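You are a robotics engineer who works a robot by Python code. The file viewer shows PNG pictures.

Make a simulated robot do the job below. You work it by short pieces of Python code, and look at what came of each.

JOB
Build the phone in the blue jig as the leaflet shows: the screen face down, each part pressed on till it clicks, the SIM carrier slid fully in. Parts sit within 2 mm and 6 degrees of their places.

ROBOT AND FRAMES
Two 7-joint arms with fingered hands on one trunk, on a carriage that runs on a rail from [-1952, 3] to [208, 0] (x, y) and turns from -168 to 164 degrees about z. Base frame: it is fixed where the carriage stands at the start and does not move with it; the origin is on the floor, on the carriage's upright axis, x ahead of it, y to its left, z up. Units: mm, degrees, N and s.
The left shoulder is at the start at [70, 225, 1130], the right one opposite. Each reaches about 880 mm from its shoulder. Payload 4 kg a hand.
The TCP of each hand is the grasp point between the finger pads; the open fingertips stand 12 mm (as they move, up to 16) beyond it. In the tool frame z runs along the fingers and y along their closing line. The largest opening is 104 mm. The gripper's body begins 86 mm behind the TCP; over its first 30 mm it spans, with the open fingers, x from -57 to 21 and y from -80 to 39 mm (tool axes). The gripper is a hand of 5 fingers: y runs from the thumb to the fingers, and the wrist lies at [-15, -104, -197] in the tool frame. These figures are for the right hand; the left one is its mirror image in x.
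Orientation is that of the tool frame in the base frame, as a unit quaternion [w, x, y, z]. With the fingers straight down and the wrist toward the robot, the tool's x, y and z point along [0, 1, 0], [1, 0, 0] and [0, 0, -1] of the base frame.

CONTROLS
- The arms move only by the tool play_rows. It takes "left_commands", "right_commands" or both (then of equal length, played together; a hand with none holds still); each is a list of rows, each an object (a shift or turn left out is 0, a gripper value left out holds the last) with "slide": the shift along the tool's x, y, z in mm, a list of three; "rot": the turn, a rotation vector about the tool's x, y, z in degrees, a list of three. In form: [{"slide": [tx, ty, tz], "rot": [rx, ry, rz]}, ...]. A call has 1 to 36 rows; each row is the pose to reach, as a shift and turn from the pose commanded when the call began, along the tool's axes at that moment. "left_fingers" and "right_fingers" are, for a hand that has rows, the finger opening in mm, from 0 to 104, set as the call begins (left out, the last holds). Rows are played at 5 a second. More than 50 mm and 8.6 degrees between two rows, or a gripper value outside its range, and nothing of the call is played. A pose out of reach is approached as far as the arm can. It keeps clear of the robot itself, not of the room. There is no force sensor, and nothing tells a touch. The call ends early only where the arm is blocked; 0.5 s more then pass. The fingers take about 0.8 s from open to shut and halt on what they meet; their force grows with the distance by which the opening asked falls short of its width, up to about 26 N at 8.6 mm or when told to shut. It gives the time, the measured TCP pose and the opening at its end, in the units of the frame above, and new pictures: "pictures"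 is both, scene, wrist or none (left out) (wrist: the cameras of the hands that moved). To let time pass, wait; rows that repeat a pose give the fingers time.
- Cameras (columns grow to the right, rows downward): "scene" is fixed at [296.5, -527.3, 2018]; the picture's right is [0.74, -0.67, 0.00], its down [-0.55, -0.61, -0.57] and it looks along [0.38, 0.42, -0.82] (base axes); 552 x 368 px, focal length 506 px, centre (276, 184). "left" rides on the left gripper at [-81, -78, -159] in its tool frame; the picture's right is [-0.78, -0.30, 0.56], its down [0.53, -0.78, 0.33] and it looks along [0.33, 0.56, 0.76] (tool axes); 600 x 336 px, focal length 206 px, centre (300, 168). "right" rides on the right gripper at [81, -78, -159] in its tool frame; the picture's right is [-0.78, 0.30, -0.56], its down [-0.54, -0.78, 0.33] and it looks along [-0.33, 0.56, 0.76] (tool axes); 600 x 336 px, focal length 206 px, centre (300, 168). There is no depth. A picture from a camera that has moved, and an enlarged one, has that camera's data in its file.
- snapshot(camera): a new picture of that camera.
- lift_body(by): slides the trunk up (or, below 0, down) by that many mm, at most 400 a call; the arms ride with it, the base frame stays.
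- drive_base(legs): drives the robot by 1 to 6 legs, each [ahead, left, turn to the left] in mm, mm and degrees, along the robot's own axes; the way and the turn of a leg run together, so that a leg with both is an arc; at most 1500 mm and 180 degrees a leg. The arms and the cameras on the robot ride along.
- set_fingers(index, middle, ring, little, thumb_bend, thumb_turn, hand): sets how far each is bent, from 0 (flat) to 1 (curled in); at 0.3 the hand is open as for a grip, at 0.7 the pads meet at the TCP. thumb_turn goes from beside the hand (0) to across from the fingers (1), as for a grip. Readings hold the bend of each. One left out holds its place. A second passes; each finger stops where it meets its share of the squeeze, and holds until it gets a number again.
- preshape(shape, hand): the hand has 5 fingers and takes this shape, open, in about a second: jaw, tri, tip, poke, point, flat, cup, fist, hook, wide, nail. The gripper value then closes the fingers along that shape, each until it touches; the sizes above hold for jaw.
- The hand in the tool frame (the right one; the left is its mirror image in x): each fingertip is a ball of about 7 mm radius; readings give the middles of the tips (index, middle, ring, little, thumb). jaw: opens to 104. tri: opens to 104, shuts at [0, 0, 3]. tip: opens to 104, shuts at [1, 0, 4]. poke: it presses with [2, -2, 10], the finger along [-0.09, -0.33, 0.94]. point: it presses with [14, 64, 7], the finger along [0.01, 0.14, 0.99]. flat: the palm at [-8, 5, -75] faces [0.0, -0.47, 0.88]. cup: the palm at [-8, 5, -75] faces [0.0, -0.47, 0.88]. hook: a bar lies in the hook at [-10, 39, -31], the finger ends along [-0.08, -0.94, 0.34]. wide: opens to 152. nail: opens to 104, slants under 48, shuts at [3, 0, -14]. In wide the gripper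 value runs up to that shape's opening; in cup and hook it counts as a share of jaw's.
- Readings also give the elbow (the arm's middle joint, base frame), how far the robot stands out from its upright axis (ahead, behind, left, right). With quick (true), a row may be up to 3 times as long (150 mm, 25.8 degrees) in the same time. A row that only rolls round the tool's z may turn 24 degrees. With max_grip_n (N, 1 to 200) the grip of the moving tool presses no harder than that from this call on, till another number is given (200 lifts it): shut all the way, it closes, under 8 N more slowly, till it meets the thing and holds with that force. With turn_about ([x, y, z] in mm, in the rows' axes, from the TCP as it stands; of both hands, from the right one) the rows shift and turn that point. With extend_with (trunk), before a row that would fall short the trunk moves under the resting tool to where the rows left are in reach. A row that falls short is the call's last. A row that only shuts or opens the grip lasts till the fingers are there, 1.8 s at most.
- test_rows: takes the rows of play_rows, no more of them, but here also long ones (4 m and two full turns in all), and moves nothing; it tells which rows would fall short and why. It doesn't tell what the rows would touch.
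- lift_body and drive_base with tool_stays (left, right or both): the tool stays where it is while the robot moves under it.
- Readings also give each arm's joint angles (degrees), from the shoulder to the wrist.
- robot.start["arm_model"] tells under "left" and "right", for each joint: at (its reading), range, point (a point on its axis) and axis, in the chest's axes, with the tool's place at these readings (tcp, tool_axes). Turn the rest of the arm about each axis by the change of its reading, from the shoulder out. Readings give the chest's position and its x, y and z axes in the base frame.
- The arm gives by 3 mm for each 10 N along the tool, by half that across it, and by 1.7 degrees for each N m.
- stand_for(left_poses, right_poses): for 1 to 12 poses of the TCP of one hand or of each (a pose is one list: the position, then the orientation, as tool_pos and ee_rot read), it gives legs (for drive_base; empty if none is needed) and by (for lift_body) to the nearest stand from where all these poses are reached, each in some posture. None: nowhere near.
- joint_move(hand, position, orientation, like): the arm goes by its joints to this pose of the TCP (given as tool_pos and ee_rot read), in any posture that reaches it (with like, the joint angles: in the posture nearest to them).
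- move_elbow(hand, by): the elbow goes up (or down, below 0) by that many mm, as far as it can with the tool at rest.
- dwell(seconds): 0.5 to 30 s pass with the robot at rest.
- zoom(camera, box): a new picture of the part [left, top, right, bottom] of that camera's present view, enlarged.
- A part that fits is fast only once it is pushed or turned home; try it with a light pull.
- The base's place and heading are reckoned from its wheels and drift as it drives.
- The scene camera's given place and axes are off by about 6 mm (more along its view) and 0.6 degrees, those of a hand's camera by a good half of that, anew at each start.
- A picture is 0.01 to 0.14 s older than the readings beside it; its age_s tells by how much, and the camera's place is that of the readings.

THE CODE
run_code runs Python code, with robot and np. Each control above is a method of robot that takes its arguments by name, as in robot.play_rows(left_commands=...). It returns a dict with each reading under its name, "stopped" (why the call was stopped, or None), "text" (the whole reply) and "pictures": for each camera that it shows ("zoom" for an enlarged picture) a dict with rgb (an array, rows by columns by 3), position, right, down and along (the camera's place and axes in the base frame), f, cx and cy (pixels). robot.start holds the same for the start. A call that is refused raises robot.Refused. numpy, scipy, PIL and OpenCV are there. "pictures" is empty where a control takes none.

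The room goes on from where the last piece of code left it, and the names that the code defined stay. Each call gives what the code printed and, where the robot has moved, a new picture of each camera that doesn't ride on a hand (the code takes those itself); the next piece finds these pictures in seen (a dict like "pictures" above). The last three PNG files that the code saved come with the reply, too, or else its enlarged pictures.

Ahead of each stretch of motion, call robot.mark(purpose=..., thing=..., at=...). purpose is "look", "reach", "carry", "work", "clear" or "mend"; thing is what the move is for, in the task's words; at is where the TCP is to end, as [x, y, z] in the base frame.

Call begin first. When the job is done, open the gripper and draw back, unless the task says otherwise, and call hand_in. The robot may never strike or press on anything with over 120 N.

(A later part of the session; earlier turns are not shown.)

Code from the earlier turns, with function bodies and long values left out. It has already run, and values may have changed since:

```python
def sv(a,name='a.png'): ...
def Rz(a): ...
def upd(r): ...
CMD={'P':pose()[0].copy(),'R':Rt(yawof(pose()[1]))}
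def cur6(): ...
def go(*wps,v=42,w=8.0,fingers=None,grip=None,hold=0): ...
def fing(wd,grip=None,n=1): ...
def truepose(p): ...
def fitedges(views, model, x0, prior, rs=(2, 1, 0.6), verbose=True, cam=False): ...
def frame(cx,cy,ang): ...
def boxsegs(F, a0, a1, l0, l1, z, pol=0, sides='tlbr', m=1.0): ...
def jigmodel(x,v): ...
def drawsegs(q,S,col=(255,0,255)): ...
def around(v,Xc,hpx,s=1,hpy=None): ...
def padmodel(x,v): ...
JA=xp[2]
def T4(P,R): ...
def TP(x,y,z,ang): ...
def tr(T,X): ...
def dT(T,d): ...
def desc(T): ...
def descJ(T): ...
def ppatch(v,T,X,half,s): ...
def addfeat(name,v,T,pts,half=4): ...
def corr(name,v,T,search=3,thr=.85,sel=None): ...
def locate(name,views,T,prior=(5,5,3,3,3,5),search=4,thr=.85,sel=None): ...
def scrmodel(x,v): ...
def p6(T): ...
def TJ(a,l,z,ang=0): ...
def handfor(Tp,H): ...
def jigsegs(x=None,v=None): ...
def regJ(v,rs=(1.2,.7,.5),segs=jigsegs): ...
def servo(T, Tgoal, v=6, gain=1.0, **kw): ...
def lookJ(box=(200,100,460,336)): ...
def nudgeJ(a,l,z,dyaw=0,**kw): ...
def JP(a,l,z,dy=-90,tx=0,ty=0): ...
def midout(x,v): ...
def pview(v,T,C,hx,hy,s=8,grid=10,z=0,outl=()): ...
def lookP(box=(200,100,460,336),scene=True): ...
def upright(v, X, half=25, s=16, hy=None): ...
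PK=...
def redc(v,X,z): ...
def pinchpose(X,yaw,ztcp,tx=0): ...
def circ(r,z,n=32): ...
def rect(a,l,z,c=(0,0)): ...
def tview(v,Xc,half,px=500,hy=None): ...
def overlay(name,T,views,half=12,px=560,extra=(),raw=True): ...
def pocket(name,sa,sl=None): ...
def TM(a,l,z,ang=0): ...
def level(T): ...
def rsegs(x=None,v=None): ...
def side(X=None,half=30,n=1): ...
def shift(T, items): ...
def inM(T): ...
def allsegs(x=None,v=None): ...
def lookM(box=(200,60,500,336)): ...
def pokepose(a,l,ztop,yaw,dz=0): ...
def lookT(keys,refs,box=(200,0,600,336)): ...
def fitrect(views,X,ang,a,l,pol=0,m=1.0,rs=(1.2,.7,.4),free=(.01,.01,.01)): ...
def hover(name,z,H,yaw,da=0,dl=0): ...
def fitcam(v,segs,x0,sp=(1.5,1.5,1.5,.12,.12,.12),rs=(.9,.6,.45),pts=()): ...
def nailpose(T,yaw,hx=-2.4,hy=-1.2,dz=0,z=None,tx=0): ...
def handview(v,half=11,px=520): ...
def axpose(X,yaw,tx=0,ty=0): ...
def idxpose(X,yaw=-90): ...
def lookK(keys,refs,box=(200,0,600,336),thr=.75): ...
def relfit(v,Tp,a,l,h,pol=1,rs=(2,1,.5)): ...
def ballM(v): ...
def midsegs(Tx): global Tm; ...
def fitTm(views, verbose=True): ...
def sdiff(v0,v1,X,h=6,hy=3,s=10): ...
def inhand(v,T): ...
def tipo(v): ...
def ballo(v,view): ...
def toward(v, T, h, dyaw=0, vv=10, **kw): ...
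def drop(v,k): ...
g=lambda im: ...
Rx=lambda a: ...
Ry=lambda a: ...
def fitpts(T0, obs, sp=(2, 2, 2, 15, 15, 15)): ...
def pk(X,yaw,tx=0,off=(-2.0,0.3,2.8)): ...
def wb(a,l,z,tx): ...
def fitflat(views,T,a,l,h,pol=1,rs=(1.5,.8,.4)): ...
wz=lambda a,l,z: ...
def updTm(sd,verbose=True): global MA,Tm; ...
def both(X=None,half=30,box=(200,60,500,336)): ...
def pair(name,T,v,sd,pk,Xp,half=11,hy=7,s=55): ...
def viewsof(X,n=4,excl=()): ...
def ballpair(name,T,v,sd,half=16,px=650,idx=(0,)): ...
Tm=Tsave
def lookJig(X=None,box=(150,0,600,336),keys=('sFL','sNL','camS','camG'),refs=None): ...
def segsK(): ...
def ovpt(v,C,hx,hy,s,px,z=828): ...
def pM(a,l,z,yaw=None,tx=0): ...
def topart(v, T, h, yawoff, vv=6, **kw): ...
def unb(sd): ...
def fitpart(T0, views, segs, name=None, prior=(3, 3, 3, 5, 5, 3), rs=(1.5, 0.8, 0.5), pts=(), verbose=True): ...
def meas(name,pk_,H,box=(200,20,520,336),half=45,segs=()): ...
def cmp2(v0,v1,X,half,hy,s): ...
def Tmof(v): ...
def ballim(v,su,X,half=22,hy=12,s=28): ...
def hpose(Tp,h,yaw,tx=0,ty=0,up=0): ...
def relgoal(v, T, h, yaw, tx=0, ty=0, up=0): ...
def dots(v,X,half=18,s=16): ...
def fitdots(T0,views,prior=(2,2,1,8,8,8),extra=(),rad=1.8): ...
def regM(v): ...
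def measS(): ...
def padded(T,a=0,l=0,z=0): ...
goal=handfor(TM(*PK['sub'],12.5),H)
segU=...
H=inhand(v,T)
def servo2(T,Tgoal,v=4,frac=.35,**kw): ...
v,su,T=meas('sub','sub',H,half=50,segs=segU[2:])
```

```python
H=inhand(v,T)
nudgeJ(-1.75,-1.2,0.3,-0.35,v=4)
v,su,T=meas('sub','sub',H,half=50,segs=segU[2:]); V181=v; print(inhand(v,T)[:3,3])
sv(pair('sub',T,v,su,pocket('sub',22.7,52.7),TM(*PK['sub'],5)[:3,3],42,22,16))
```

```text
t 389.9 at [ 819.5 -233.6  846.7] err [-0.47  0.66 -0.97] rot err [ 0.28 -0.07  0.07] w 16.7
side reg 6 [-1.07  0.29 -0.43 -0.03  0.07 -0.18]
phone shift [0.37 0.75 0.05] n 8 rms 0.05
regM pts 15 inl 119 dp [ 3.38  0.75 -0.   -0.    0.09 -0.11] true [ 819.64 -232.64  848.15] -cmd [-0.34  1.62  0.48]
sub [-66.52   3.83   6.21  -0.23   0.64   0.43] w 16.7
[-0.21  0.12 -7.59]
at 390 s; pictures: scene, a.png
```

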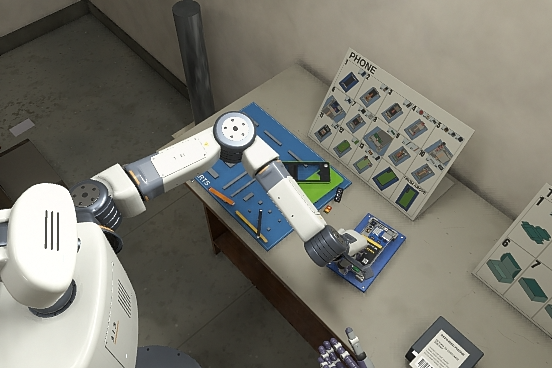

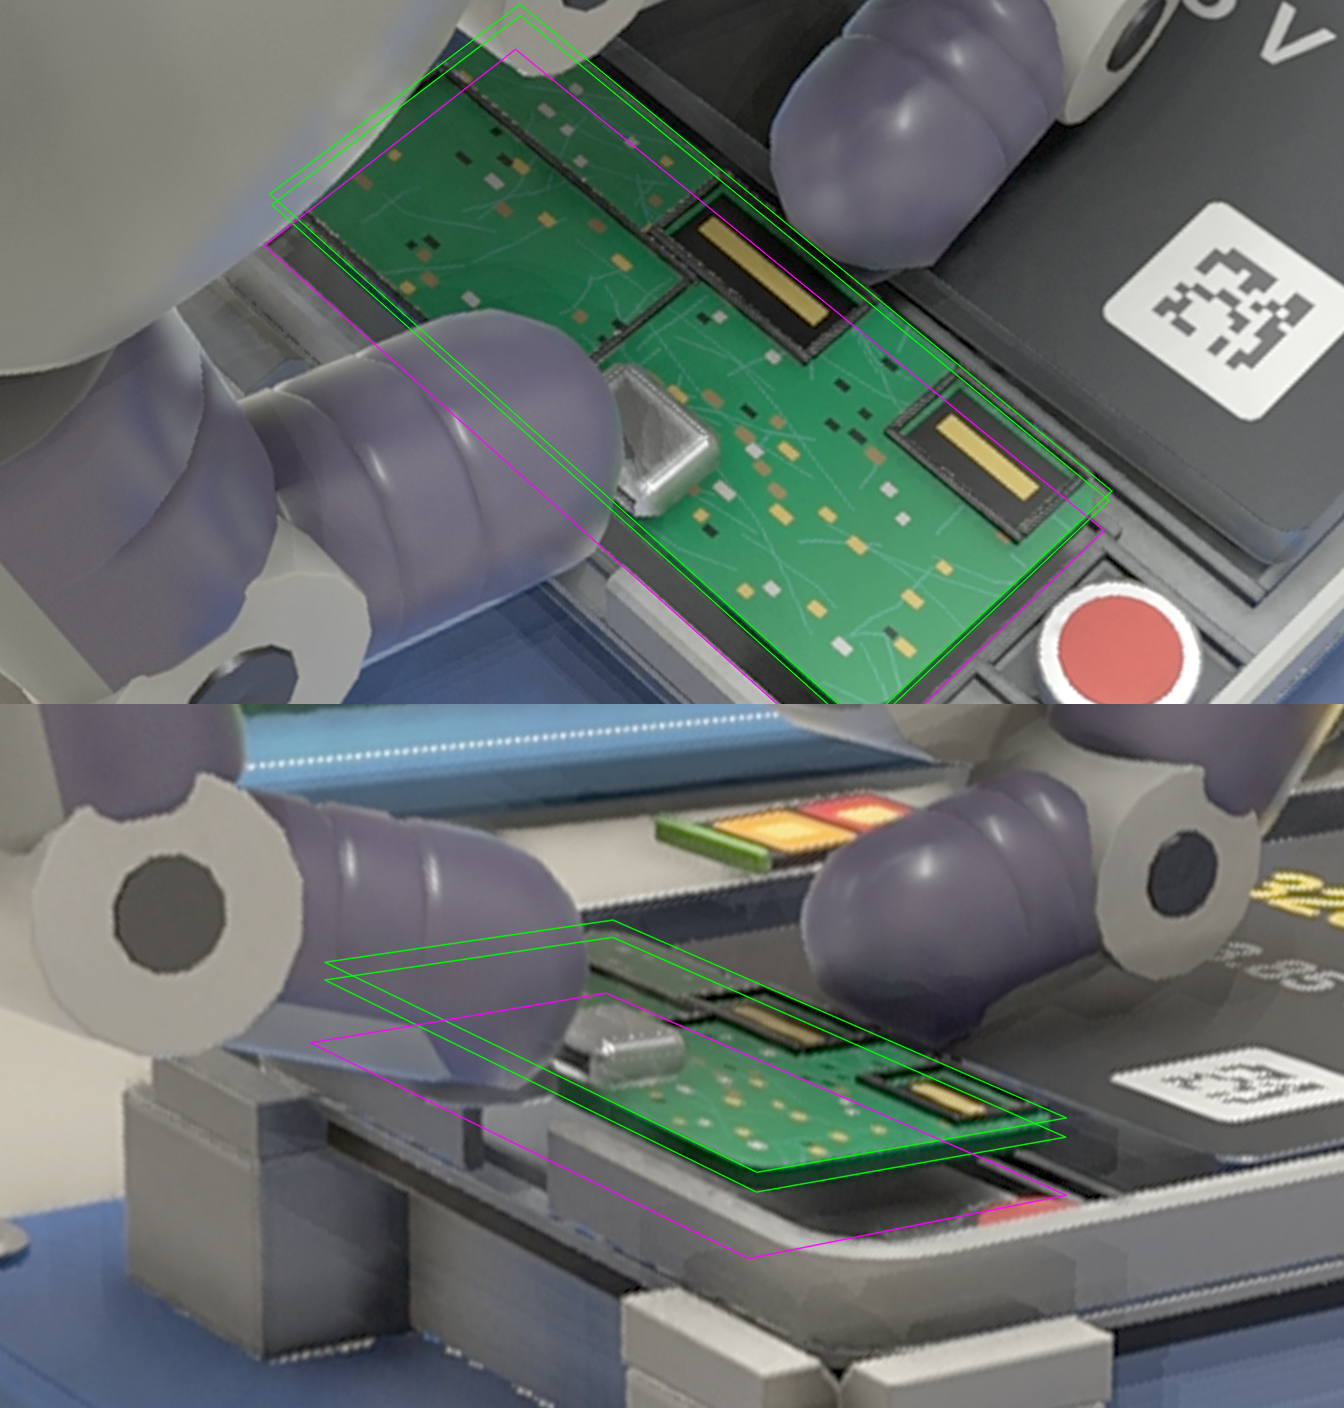

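```python
nudgeJ(-0.8,0.1,0.0,0.1,v=4,grip=4)
v,su,T=meas('sub','sub',H,half=50,segs=segU[2:]); V182=v
e=inM(T)[:2]-PK['sub']
if -0.8<e[0]<0.35 and abs(e[1])<0.55 and inM(T)[2]>4:
    robot.mark(purpose='clear',thing='sub board',at=[float(x) for x in CMD['P']+[0,0,25]])
    fing(22.5,n=2)
    v,sd=both(TM(*PK['sub'],5)[:3,3],50,box=(200,20,520,336)); su=unb(sd); V183=v
    T=fitpart(TM(*PK['sub'],2.4),[v,su],(),'sub',verbose=False,prior=(3,3,.5,1,1,3)); print(inM(T))
sv(pair('sub',T,v,su,pocket('sub',22.7,52.7),TM(*PK['sub'],5)[:3,3],42,22,16))
```

```text
t 390.5 at [ 817.9 -233.9  848.5] err [-1.27  0.38  0.83] rot err [ 0.28 -0.07 -0.03] w 16.3
side reg 6 [-1.03  0.03 -0.36 -0.04  0.08 -0.17]
phone shift [0.31 0.72 0.06] n 8 rms 0.04
regM pts 20 inl 153 dp [ 0.86  0.38  0.42 -0.13  0.15 -0.09] true [ 818.76 -233.52  848.92] -cmd [-0.41  0.75  1.25]
sub [-68.02   2.     8.29   1.3    2.14  -0.94] w 16.3
at 391 s; pictures: scene, a.png
```

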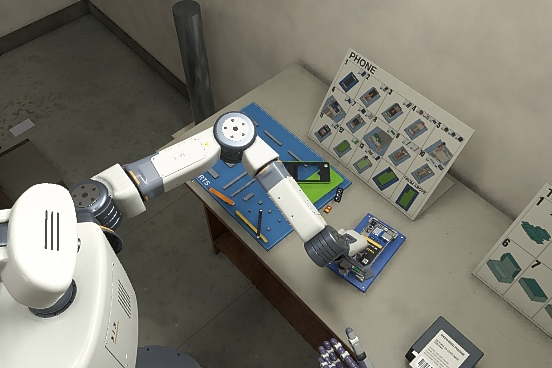

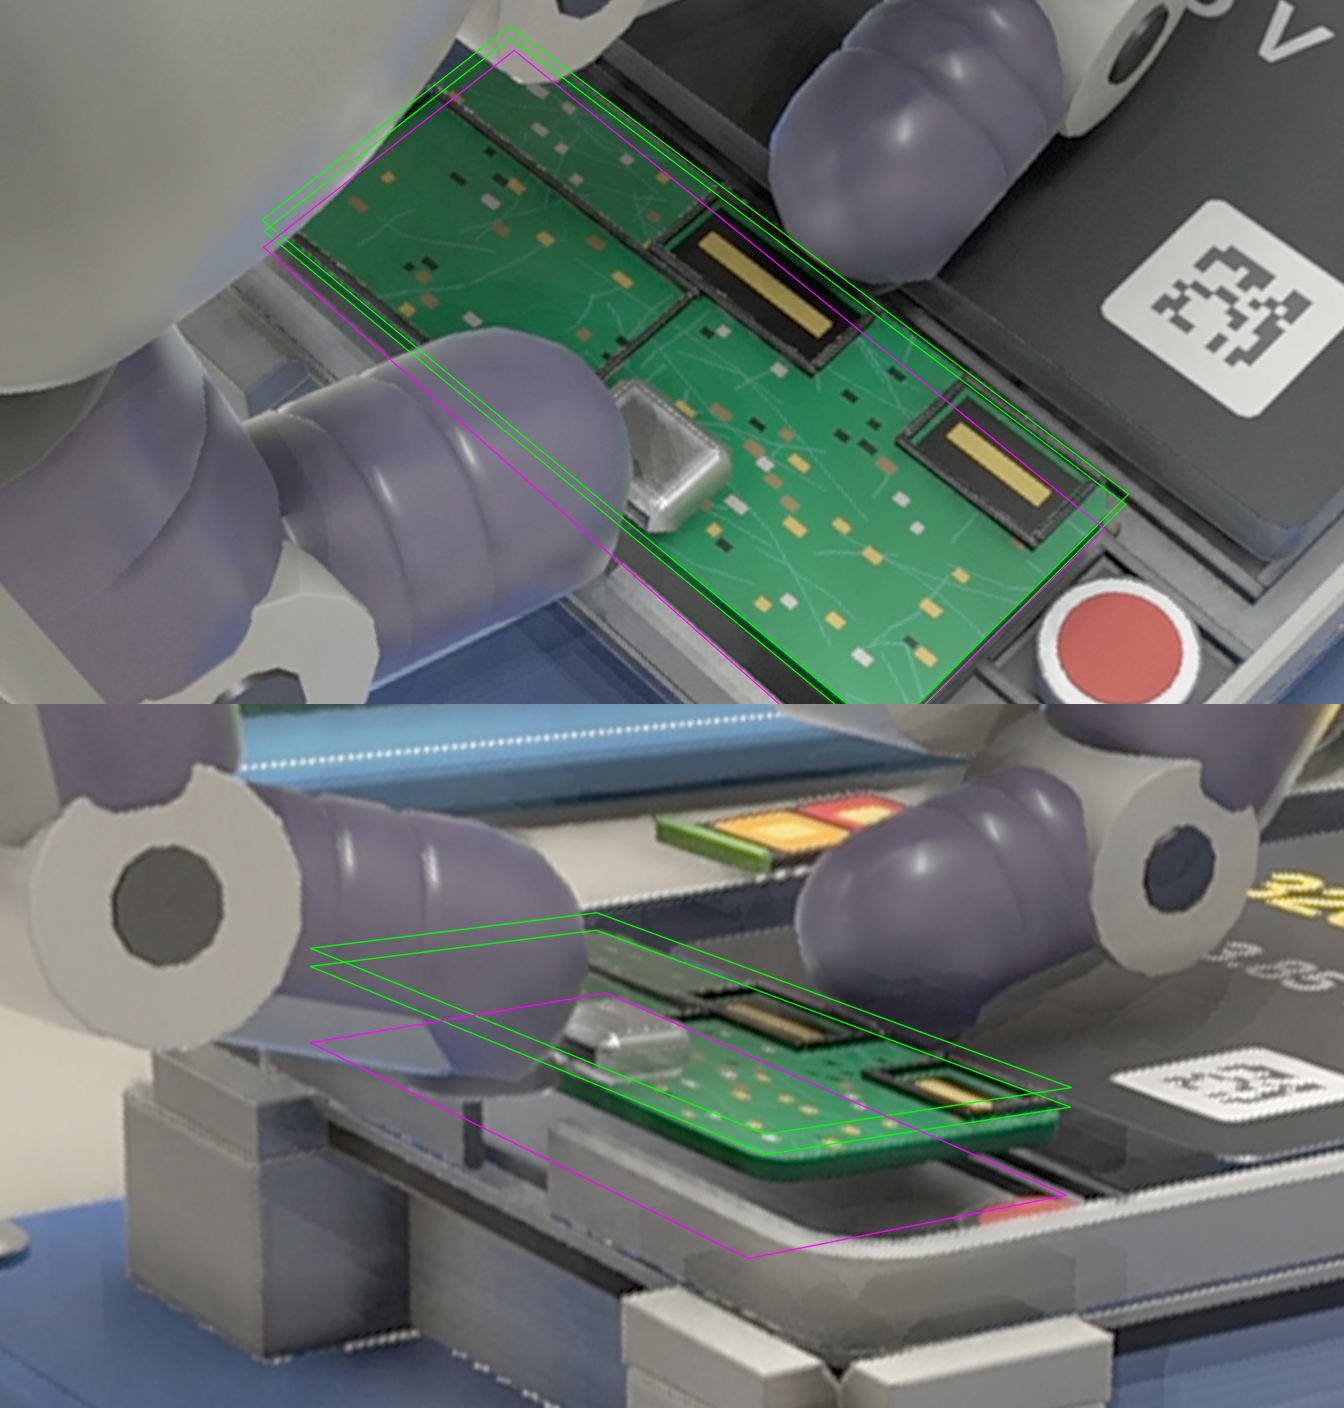

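```python
T=fitpart(dT(T4(*truepose(v))@H,[0,0,-.3,0,0,1]),[v,su],segU,'sub',rs=(.7,.5,.3),prior=(1,1,.4,2,2,3)); print(inM(T),inhand(v,T)[:3,3])
sv(pair('sub',T,v,su,pocket('sub',22.7,52.7),TM(*PK['sub'],5)[:3,3],42,22,16))
```

```text
fitpart [9, 3] edges 4 rms 0.70 sd [0.05 0.05 0.1  0.21 0.37 0.13]
[-67.34   2.62   6.7    1.88   1.82   0.62] [-0.7   0.27 -7.28]
at 391 s; pictures: a.png
```

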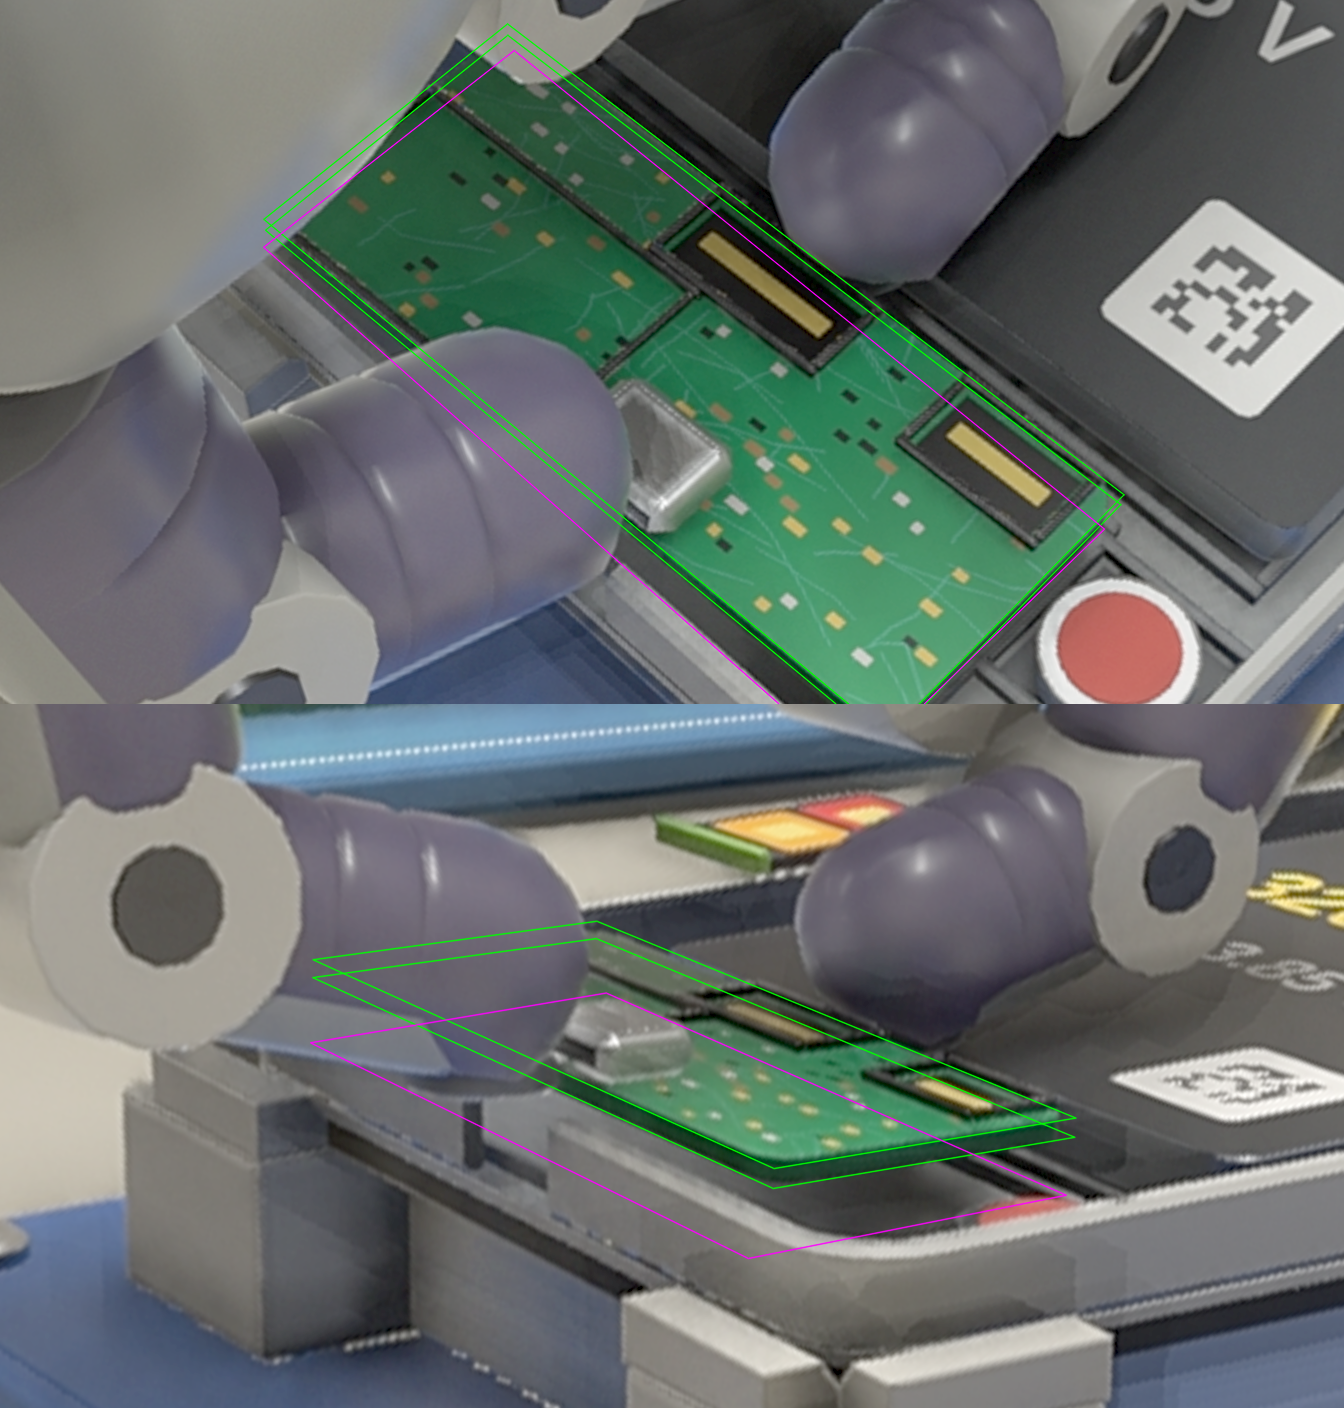

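```python
H=inhand(v,T)
servo(T,TM(PK['sub'][0]-0.25,PK['sub'][1]-0.15,6.4,-0.3)@T4([0,0,0],Ry(1.8)),v=4)
def measP(name,H,segs,half=50,z=5,prior=(1,1,.4,2,2,3)):
    v,sd=both(TM(*PK[name],z)[:3,3],half,box=(200,20,520,336)); su=unb(sd)
    T=fitpart(T4(*truepose(v))@H,[v,su],segs,name,rs=(.8,.5,.3),prior=prior,verbose=False); print(name,inM(T),'h',inhand(v,T)[:3,3],'w',v['w']); return v,sd,su,T
v,sd,su,T=measP('sub',H,segU); V183=v
sv(pair('sub',T,v,su,pocket('sub',22.7,52.7),TM(*PK['sub'],5)[:3,3],42,22,16))
```

```text
t 391.3 at [ 816.7 -232.9  847.4] err [-2.37  0.29  0.03] rot err [ 0.13 -0.01 -0.13] w 17.0
side reg 5 [-0.77 -0.26  0.26 -0.08  0.11 -0.09]
phone shift [0.26 0.71 0.12] n 8 rms 0.04
regM pts 21 inl 151 dp [ 1.61  1.11  0.64 -0.13  0.17 -0.02] true [ 818.31 -231.79  848.04] -cmd [-0.76  1.39  0.67]
sub [-67.4    4.9    5.96  -1.28   1.28   0.27] h [-0.37  0.3  -7.45] w 17.0
at 391 s; pictures: scene, a.png
```

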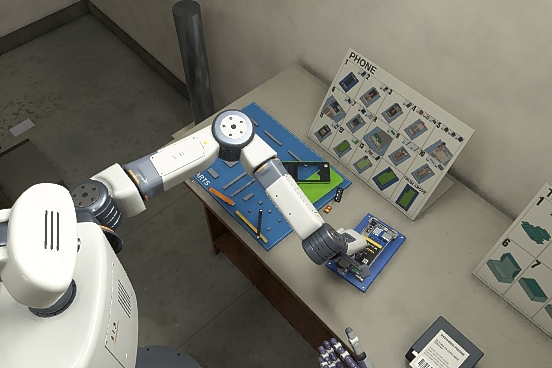

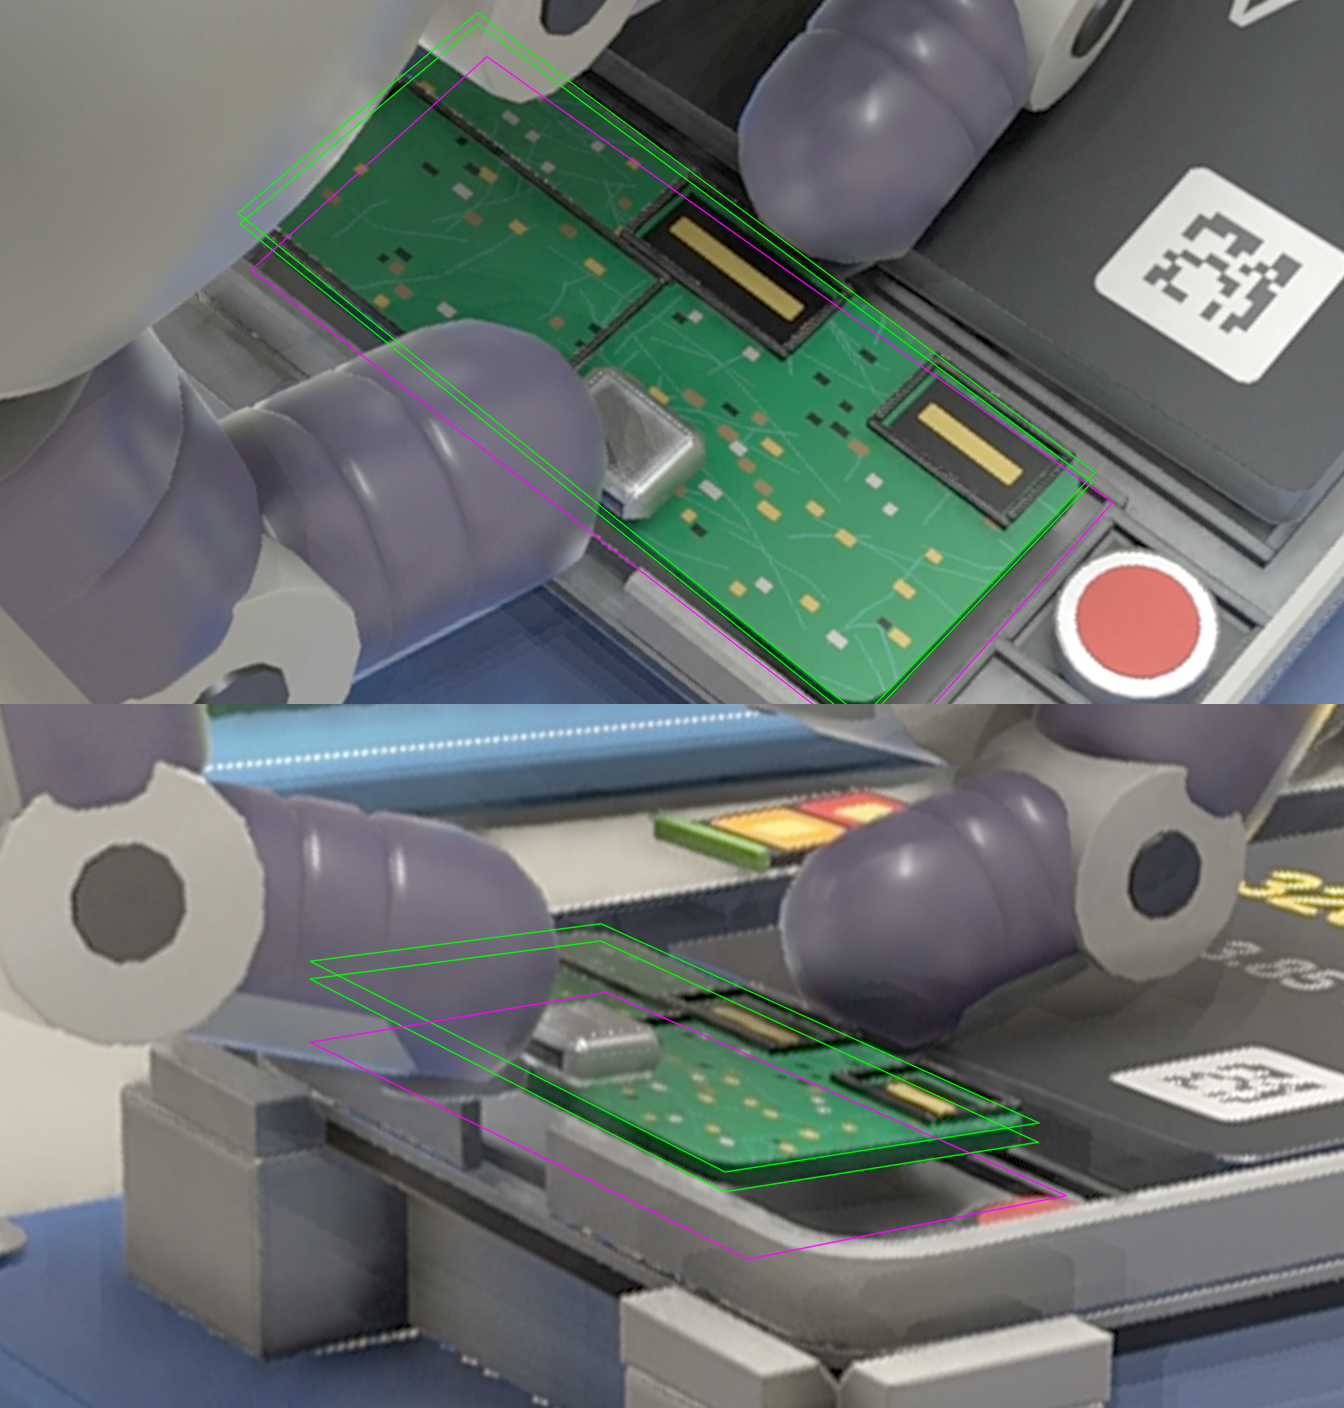

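```python
robot.mark(purpose='clear',thing='sub board',at=[float(x) for x in CMD['P']+[0,0,25]])
fing(22.5,n=2)
v,sd=both(TM(*PK['sub'],5)[:3,3],50,box=(200,20,520,336)); su=unb(sd); V184=v
T=fitpart(TM(*PK['sub'],2.4),[v,su],(),'sub',verbose=False,prior=(3,3,.5,1,1,3)); print(inM(T))
sv(pair('sub',T,v,su,pocket('sub',22.7,52.7),TM(*PK['sub'],5)[:3,3],42,22,16))
```

```text
w 22.3 [[-2.3, 19.3, -13.6], [9.1, -4.3, -48.5], [24.7, -7.6, -57.9], [37.6, -6.7, -65.0], [-2.7, -19.0, -14.3]] [-2.27  0.49  0.23]
side reg 6 [-0.88 -0.07  0.64 -0.22  0.08 -0.1 ]
phone shift [0.01 0.44 0.18] n 7 rms 0.06
regM pts 20 inl 164 dp [ 1.65  0.85 -0.1  -0.18 -0.    0.  ] true [ 818.45 -231.85  847.5 ] -cmd [-0.61  1.33  0.13]
[-66.59   4.29   2.2    1.85  -0.11   0.15]
at 393 s; pictures: scene, a.png
```

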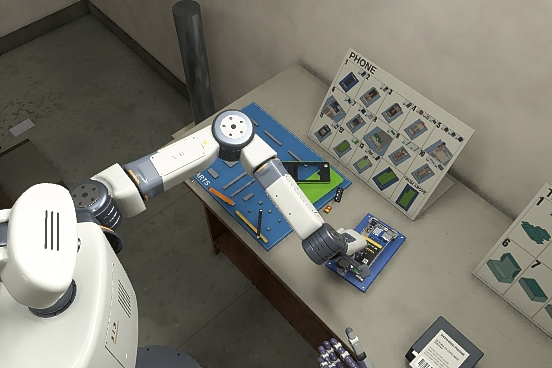

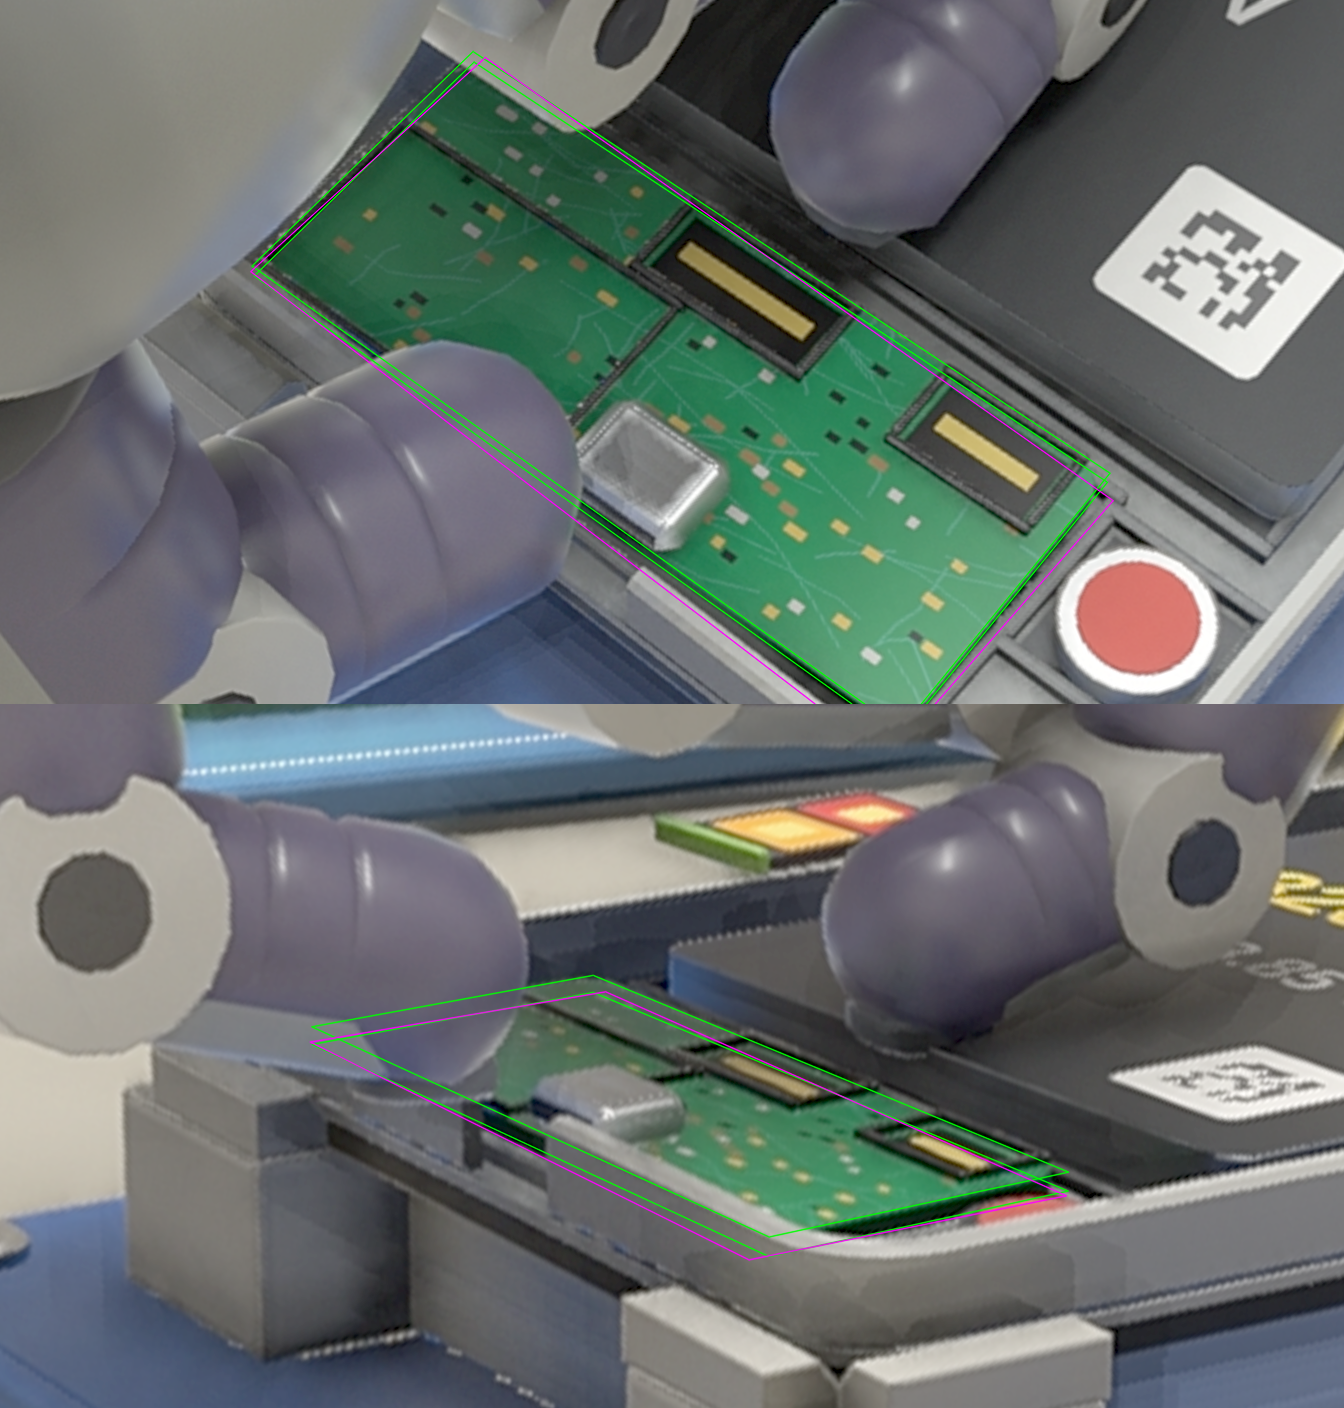

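```python
TSub=T
def tipM(v,i=0):
    P,R=truepose(v); return tr(np.linalg.inv(Tm),P+R@np.array(v['tips'][i]))
b0=tipM(v); print('index ball',b0,'thumb',tipM(v,4))
usb=tr(np.linalg.inv(Tm)@T,np.array([-4,-8.3,3.2])); print(usb)
d=np.array([usb[0]+5.3+2.0-b0[0],usb[1]-b0[1],-0.5]); print(d)
robot.mark(purpose='work',thing='sub board',at=[float(x) for x in CMD['P']+Rz(JA)@d])
c=cur6(); W=lambda a,l,z:list(c+np.r_[Rz(JA)@np.array([a,l,z],float),0,0,0])
go(W(-1,0,1.8),W(-8,-1.5,2.0),W(d[0]+1.5,d[1],0.8),W(*d),v=6)
v,sd=both(TM(*PK['sub'],5)[:3,3],50,box=(200,20,520,336)); su=unb(sd); V185=v; print(tipM(v))
T=fitpart(T,[v,su],(),'sub',verbose=False,prior=(3,3,.1,.3,.3,3)); print(inM(T))
sv(pair('sub',T,v,su,pocket('sub',22.7,52.7),TM(*PK['sub'],5)[:3,3],42,22,16))
```

```text
index ball [-47.94   2.49  10.98] thumb [-86.12   4.72  13.19]
[-70.32  -4.15   5.37]
[-15.08  -6.63  -0.5 ]
t 394.0 at [ 805.2 -242.   848.9] err [ 0.12 -0.11  2.03] rot err [ 0.13 -0.    0.03] w 22.4
side reg 6 [-0.96 -0.19 -0.24 -0.04  0.09 -0.14]
phone shift [0.34 0.72 0.1 ] n 7 rms 0.03
regM pts 19 inl 143 dp [-0.27  0.56 -0.56 -0.09  0.21 -0.13] true [ 804.93 -241.44  848.34] -cmd [-0.15  0.45  1.46]
[-63.02  -5.35  11.71]
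[-66.65   4.29   2.18   2.    -0.11   0.27]
at 394 s; pictures: scene, a.png
```

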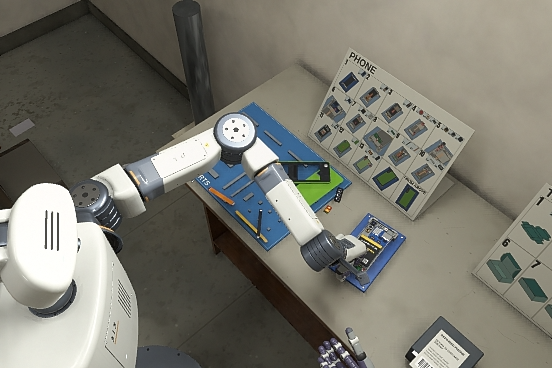

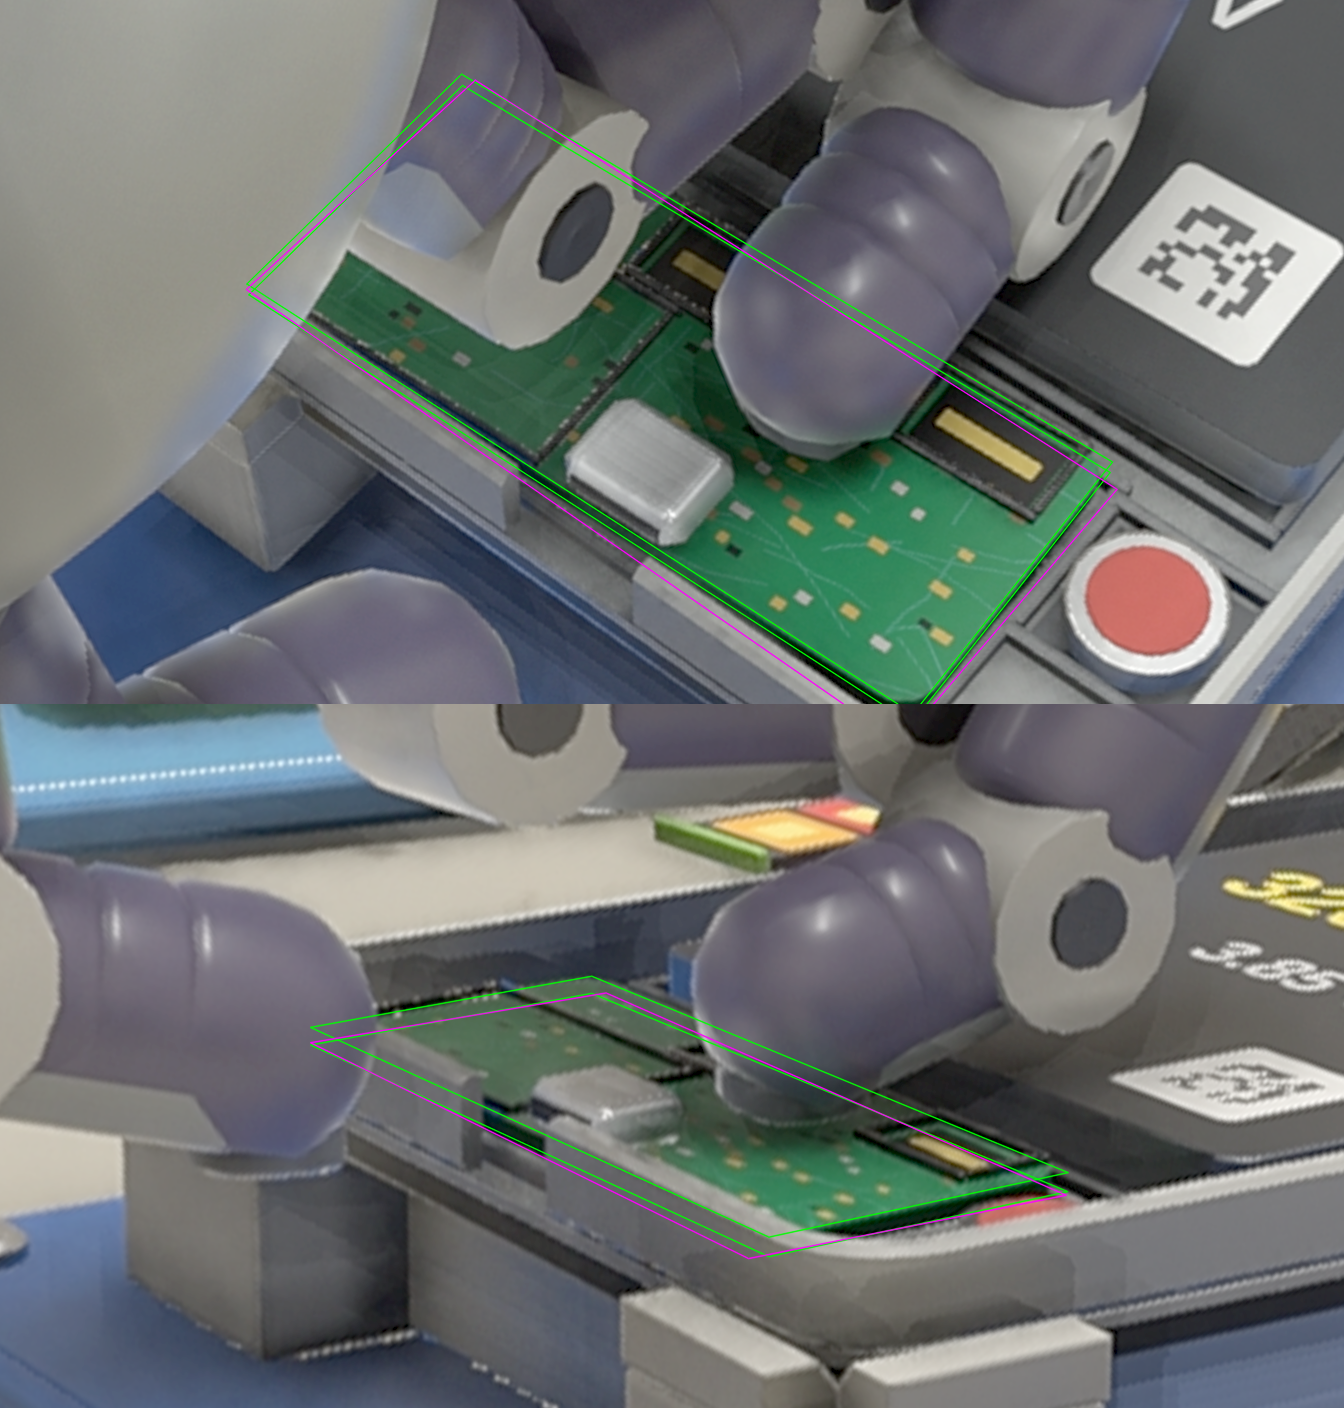

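```python
def step(a,l,z):
    global v,sd,su,T
    nudgeJ(a,l,z,v=2.5)
    v,sd=both(TM(*PK['sub'],5)[:3,3],50,box=(200,20,520,336)); su=unb(sd); print('ball',tipM(v))
    T=fitpart(T,[v,su],(),'sub',verbose=False,prior=(3,3,.1,.3,.3,3)); print(inM(T))
    sv(pair('sub',T,v,su,pocket('sub',22.7,52.7),TM(-67,-3,4)[:3,3],26,14,25))
step(-2.6,0.5,-1.0)
```

```text
t 394.8 at [ 801.8 -240.5  844.9] err [-0.63  1.26 -0.97] rot err [ 0.04  0.07 -0.05] w 22.6
side reg 6 [-1.06  0.05 -0.28 -0.04  0.08 -0.16]
phone shift [0.32 0.78 0.08] n 8 rms 0.05
regM pts 19 inl 141 dp [-0.08 -0.24  1.33 -0.01  0.1  -0.14] true [ 801.72 -240.74  846.23] -cmd [-0.71  1.03  0.36]
ball [-66.08  -4.28   9.61]
[-67.4    4.56   2.12   0.9   -0.1    0.48]
at 395 s; pictures: scene, a.png
```

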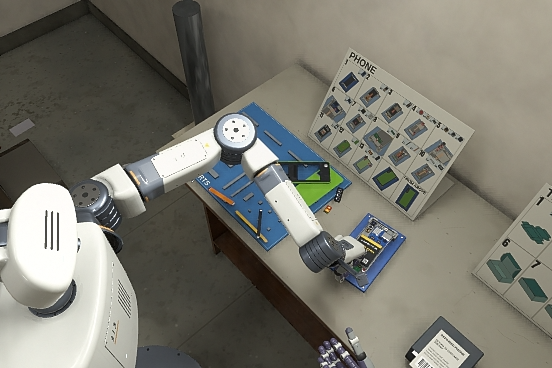

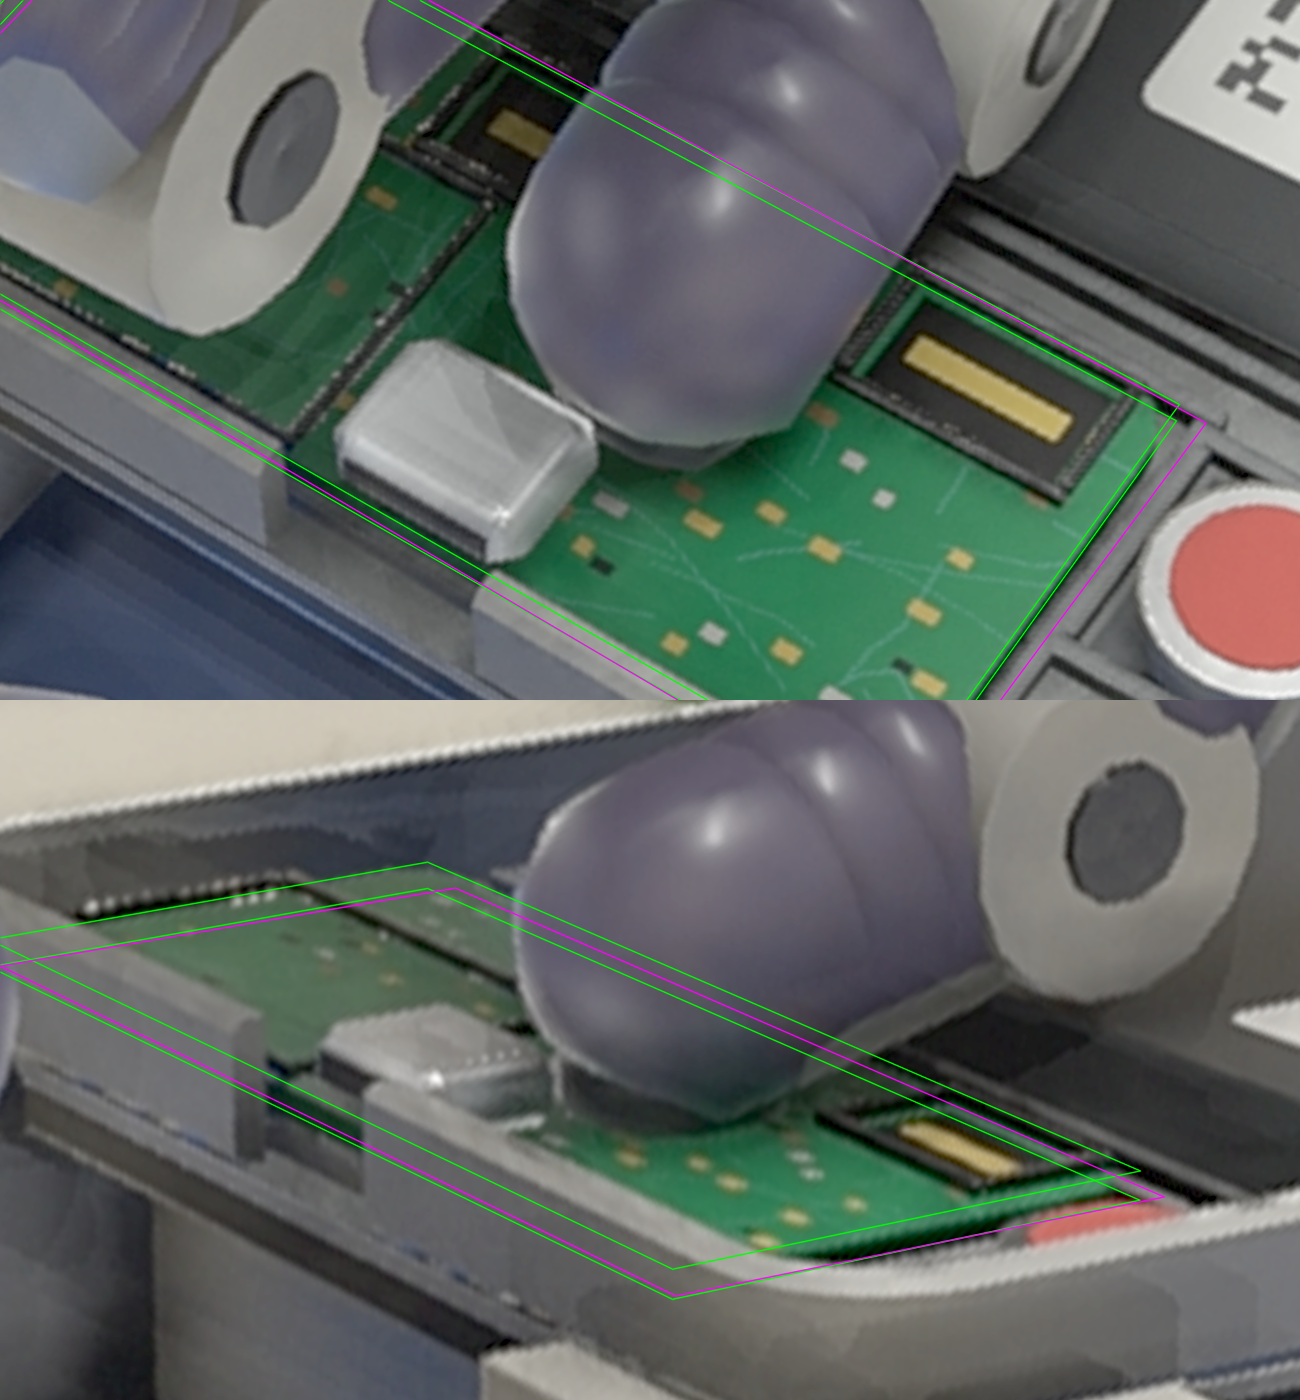

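```python
TSub=T; yw=8
Xp=tr(np.linalg.inv(Tm)@T,np.array([-3.0,5.5,0])); print(Xp)
c=cur6()
go(list(c+np.r_[Rz(JA)@np.array([2,0,3.]),0,0,0]),list(c+np.r_[Rz(JA)@np.array([5,2,14.]),0,0,0]),pM(Xp[0]+0.8,Xp[1]-1.2,2.3+7+15),v=14)
upd(robot.preshape(shape='poke',hand='left'))
robot.mark(purpose='work',thing='sub board',at=[float(x) for x in pM(Xp[0],Xp[1],9)[:3]])
go(pM(Xp[0]+0.9,Xp[1]-1.2,2.3+7+4.0),v=4,fingers=0,grip=26,hold=1)
v,sd=both(TM(*PK['sub'],5)[:3,3],50,box=(200,20,520,336)); su=unb(sd); V186=v; SD186=sd; print(ballM(v),v['tips'][0])
T=fitpart(T,[v,su],(),'sub',verbose=False,prior=(3,3,.1,.3,.3,3)); print(inM(T))
sv(ballim(v,su,TM(-67,6,6)[:3,3],28,14,23))
```

```text
[-70.49  10.01   2.16]
t 396.2 at [ 814.5 -226.   877.3] err [-1.16 -0.27  0.59] rot err [-0.01  0.16 -0.05] w 22.3
t 399.0 at [ 815.1 -224.7  866.4] err [-0.64  1.02  0.69] rot err [-0.01  0.16 -0.05] w 0.0
side reg 6 [-1.05  0.16 -0.37 -0.05  0.08 -0.18]
phone shift [0.25 0.68 0.12] n 7 rms 0.03
regM pts 28 inl 201 dp [ 0.61  0.2   0.15  0.01  0.16 -0.14] true [ 815.71 -224.5   866.55] -cmd [-0.03  1.23  0.84]
[-68.39   9.86  14.13] [-2.4  1.2  2.9]
[-67.01   4.7    2.13  -0.39  -0.1    0.45]
ball(OFFB) [-69.38  10.17  14.13]
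at 399 s; pictures: scene, a.png
```

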